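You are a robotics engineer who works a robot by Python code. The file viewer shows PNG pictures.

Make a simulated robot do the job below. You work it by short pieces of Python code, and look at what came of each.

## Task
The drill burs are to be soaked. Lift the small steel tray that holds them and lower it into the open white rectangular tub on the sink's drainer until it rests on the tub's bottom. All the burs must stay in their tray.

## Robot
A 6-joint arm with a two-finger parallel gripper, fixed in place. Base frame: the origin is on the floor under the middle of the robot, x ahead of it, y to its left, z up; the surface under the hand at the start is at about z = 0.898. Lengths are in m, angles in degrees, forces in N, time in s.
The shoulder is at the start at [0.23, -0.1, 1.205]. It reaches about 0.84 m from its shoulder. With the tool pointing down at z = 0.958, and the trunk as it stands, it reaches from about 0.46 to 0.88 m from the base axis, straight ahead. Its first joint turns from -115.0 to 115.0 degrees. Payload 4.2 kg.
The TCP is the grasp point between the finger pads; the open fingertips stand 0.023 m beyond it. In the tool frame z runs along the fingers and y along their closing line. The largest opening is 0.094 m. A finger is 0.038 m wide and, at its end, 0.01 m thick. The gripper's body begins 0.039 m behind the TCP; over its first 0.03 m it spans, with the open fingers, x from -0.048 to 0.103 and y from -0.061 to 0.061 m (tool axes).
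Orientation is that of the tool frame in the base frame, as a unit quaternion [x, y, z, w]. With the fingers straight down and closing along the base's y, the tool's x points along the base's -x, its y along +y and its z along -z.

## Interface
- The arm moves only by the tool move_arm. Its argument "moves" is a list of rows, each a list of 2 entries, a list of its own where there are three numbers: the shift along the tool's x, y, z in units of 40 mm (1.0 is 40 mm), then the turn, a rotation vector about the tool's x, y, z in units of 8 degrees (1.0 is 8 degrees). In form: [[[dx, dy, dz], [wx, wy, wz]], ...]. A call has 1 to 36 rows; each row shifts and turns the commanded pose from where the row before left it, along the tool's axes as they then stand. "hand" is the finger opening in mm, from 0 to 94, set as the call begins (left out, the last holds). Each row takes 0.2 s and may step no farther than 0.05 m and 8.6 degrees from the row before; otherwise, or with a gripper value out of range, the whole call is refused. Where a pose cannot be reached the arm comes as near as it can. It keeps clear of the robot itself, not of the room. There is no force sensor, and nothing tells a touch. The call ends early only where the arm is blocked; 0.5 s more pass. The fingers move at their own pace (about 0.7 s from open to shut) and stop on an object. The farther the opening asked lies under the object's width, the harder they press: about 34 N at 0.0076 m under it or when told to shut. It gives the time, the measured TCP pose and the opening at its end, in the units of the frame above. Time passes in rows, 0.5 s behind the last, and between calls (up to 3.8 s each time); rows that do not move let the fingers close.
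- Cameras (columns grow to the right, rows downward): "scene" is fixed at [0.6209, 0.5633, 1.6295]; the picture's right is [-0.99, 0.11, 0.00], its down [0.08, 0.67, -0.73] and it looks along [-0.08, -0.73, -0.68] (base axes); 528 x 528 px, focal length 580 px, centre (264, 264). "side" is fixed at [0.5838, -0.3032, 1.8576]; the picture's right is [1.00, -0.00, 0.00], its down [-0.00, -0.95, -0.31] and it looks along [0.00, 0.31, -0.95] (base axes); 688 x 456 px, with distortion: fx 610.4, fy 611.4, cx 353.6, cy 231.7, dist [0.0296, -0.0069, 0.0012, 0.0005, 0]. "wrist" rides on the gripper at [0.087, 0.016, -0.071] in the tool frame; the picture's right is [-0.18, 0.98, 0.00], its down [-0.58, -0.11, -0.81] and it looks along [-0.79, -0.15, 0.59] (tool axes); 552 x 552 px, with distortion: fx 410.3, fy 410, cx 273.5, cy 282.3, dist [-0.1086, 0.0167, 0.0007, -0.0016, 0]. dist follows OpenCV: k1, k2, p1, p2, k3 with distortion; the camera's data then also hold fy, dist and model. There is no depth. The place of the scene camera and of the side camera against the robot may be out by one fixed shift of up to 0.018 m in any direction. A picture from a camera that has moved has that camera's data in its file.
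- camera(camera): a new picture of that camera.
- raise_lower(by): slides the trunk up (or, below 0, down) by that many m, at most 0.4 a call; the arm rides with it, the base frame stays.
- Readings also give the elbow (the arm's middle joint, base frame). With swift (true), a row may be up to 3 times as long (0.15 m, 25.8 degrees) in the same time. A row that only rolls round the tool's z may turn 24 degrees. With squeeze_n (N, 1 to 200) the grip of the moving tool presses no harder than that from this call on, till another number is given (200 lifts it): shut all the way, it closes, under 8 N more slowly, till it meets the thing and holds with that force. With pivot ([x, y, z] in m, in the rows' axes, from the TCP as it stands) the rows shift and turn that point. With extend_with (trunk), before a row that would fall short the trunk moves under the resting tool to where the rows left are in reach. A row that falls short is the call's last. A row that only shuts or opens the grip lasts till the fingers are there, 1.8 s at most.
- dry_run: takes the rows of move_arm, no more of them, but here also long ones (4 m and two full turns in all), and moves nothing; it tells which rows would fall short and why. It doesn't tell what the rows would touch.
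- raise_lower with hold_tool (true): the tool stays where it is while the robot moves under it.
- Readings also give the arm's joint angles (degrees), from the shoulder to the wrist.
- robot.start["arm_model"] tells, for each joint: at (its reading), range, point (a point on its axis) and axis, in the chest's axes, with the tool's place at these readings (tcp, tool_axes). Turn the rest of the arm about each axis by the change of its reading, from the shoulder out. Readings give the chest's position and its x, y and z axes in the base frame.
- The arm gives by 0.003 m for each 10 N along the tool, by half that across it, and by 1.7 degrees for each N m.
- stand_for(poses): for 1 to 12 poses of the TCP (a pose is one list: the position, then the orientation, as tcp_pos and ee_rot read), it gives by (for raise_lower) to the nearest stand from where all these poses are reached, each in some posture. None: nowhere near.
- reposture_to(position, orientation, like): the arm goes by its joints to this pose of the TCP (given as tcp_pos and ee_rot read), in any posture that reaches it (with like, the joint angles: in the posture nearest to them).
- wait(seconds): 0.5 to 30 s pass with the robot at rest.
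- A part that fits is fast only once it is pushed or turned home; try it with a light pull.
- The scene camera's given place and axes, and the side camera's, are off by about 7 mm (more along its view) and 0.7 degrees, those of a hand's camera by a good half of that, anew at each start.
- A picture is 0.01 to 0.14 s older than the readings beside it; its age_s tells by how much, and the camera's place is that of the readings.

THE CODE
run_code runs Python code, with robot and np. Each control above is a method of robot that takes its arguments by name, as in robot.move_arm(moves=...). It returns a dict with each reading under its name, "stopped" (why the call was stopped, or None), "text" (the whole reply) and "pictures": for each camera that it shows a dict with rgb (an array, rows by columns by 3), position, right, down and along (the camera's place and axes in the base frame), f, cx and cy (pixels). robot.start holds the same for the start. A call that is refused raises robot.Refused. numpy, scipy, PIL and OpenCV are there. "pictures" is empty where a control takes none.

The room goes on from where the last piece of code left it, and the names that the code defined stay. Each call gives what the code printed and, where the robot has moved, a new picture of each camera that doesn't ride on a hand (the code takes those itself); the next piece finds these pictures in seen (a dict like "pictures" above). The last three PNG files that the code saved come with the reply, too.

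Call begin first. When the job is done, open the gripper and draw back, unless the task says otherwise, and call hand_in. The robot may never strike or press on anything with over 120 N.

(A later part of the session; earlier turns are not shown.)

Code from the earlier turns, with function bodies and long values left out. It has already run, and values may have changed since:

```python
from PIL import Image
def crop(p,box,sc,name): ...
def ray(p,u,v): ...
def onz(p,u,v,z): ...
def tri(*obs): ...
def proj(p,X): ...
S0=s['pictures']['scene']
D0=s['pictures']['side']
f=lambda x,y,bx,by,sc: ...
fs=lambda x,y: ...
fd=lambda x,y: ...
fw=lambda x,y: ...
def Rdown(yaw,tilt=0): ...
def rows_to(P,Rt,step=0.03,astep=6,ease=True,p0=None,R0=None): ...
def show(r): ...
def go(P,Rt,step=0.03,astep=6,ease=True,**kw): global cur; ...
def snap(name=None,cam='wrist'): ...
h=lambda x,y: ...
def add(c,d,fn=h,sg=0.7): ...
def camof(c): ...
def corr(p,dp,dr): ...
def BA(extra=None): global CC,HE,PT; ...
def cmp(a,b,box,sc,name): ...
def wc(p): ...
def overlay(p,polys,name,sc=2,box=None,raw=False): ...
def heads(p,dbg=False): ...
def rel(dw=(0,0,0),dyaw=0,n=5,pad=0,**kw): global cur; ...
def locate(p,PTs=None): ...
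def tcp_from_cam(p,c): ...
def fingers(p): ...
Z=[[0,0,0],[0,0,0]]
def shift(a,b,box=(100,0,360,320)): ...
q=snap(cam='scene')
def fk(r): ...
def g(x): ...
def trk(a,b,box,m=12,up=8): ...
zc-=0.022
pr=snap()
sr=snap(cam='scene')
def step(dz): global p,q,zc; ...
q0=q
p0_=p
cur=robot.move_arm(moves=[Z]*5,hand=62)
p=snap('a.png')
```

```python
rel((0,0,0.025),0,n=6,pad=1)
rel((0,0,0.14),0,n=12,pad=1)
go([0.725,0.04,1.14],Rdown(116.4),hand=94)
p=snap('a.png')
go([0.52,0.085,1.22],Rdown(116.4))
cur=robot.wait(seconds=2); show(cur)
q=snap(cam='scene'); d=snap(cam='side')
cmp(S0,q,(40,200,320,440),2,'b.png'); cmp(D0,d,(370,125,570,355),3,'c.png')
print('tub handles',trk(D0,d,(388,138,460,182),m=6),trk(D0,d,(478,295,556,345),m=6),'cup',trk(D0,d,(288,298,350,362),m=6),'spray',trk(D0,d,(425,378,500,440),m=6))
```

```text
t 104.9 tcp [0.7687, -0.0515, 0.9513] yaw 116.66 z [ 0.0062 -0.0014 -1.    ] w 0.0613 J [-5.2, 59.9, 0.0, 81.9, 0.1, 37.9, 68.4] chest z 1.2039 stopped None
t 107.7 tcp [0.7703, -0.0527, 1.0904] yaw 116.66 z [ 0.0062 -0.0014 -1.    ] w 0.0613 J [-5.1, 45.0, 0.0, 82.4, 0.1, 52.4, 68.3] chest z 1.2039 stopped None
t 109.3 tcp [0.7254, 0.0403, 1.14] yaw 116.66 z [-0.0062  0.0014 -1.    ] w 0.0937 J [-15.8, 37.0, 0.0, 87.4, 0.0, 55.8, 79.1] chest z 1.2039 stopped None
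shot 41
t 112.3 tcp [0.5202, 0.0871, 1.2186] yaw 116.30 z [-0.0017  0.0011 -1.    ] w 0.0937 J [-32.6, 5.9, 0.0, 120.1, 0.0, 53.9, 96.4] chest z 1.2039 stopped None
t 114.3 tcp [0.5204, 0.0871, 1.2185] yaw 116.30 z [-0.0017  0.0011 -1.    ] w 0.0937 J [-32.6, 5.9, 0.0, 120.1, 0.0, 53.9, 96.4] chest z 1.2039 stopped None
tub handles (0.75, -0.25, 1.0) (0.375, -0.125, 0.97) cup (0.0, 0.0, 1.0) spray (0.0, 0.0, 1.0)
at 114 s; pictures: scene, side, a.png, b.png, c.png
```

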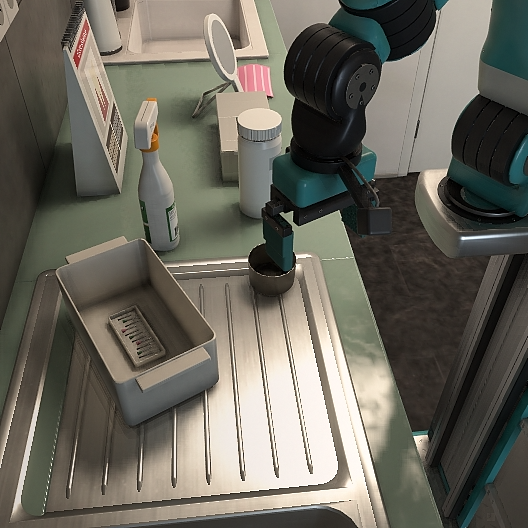

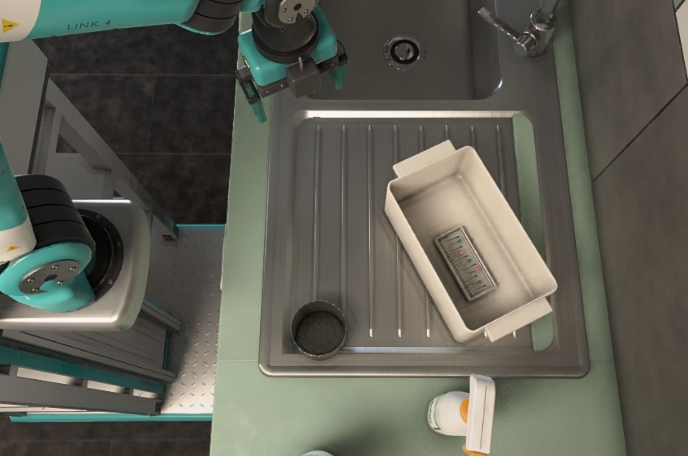

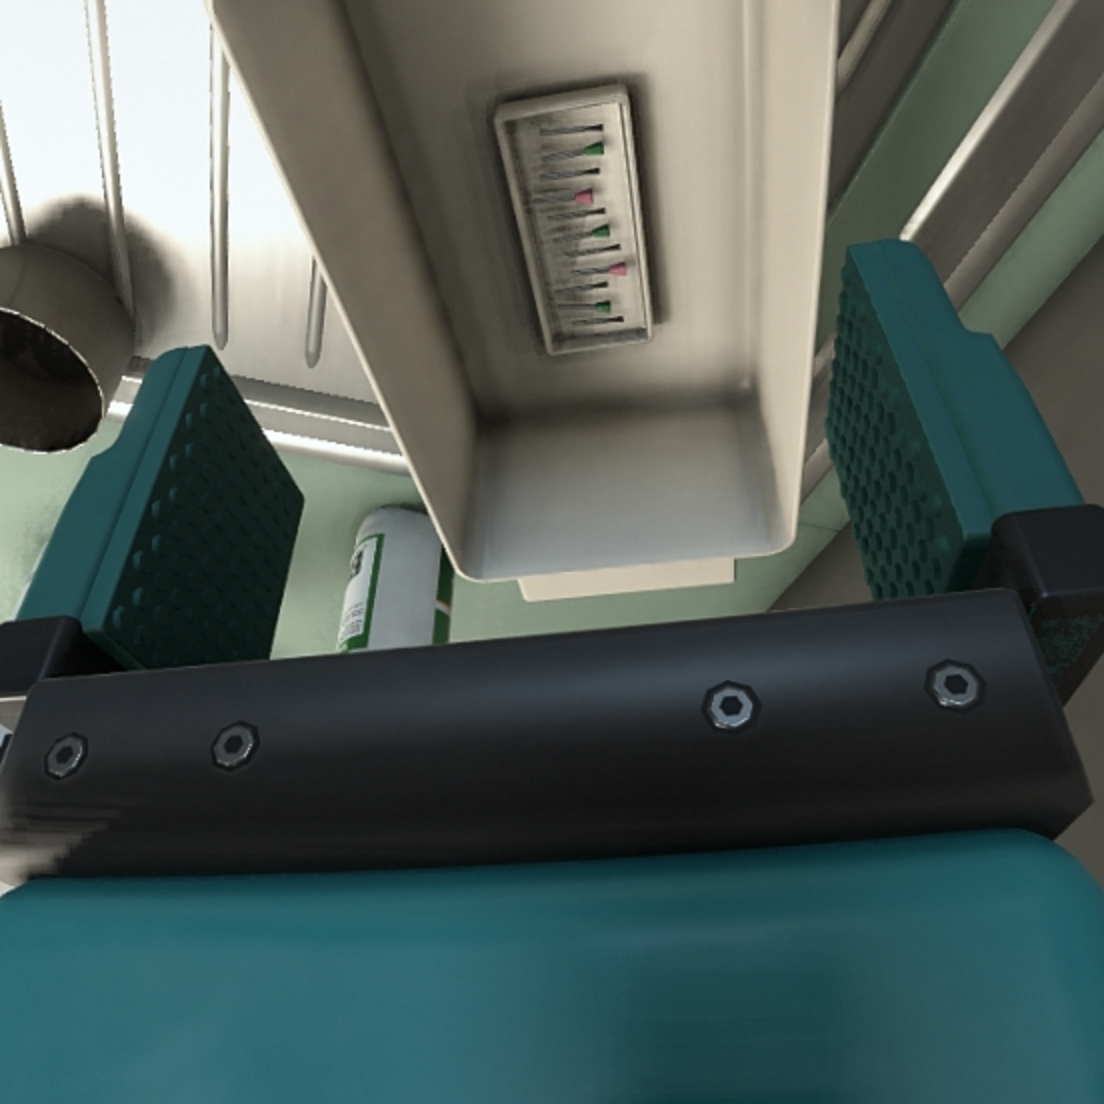

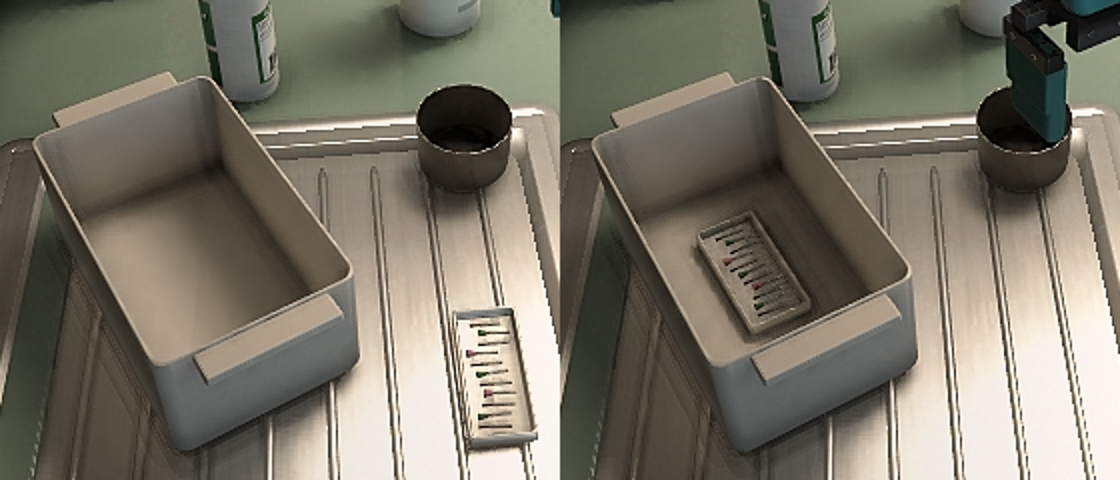

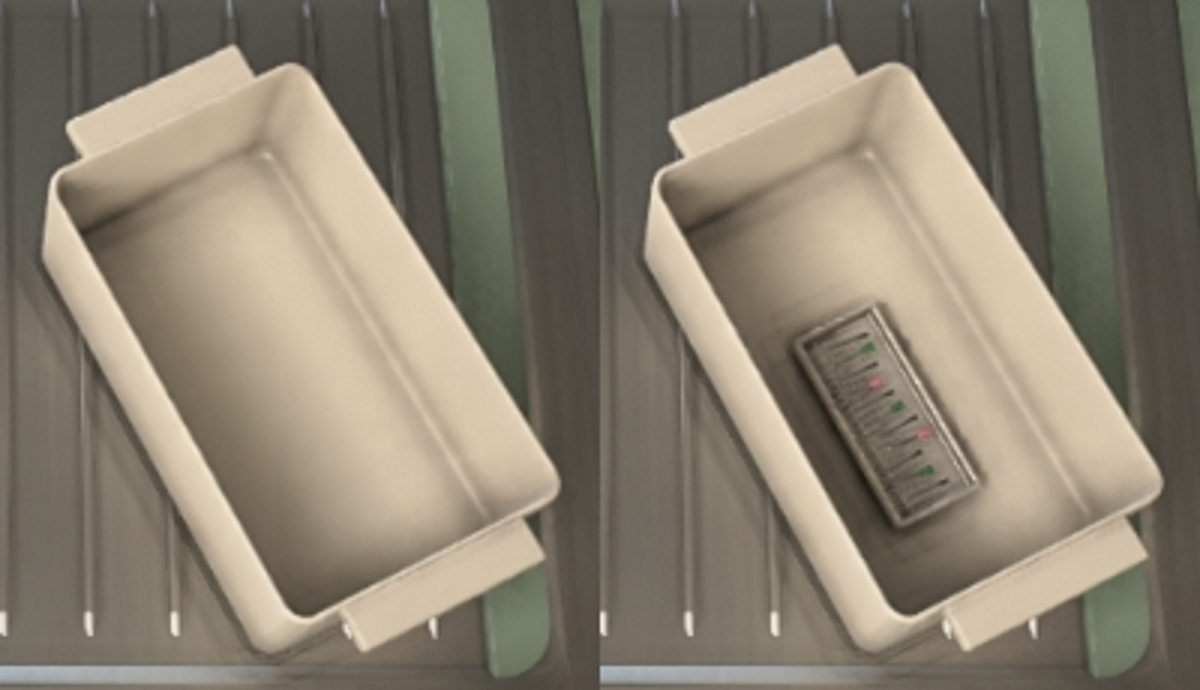

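Request:
hand_in()

```text
Handed in.
```

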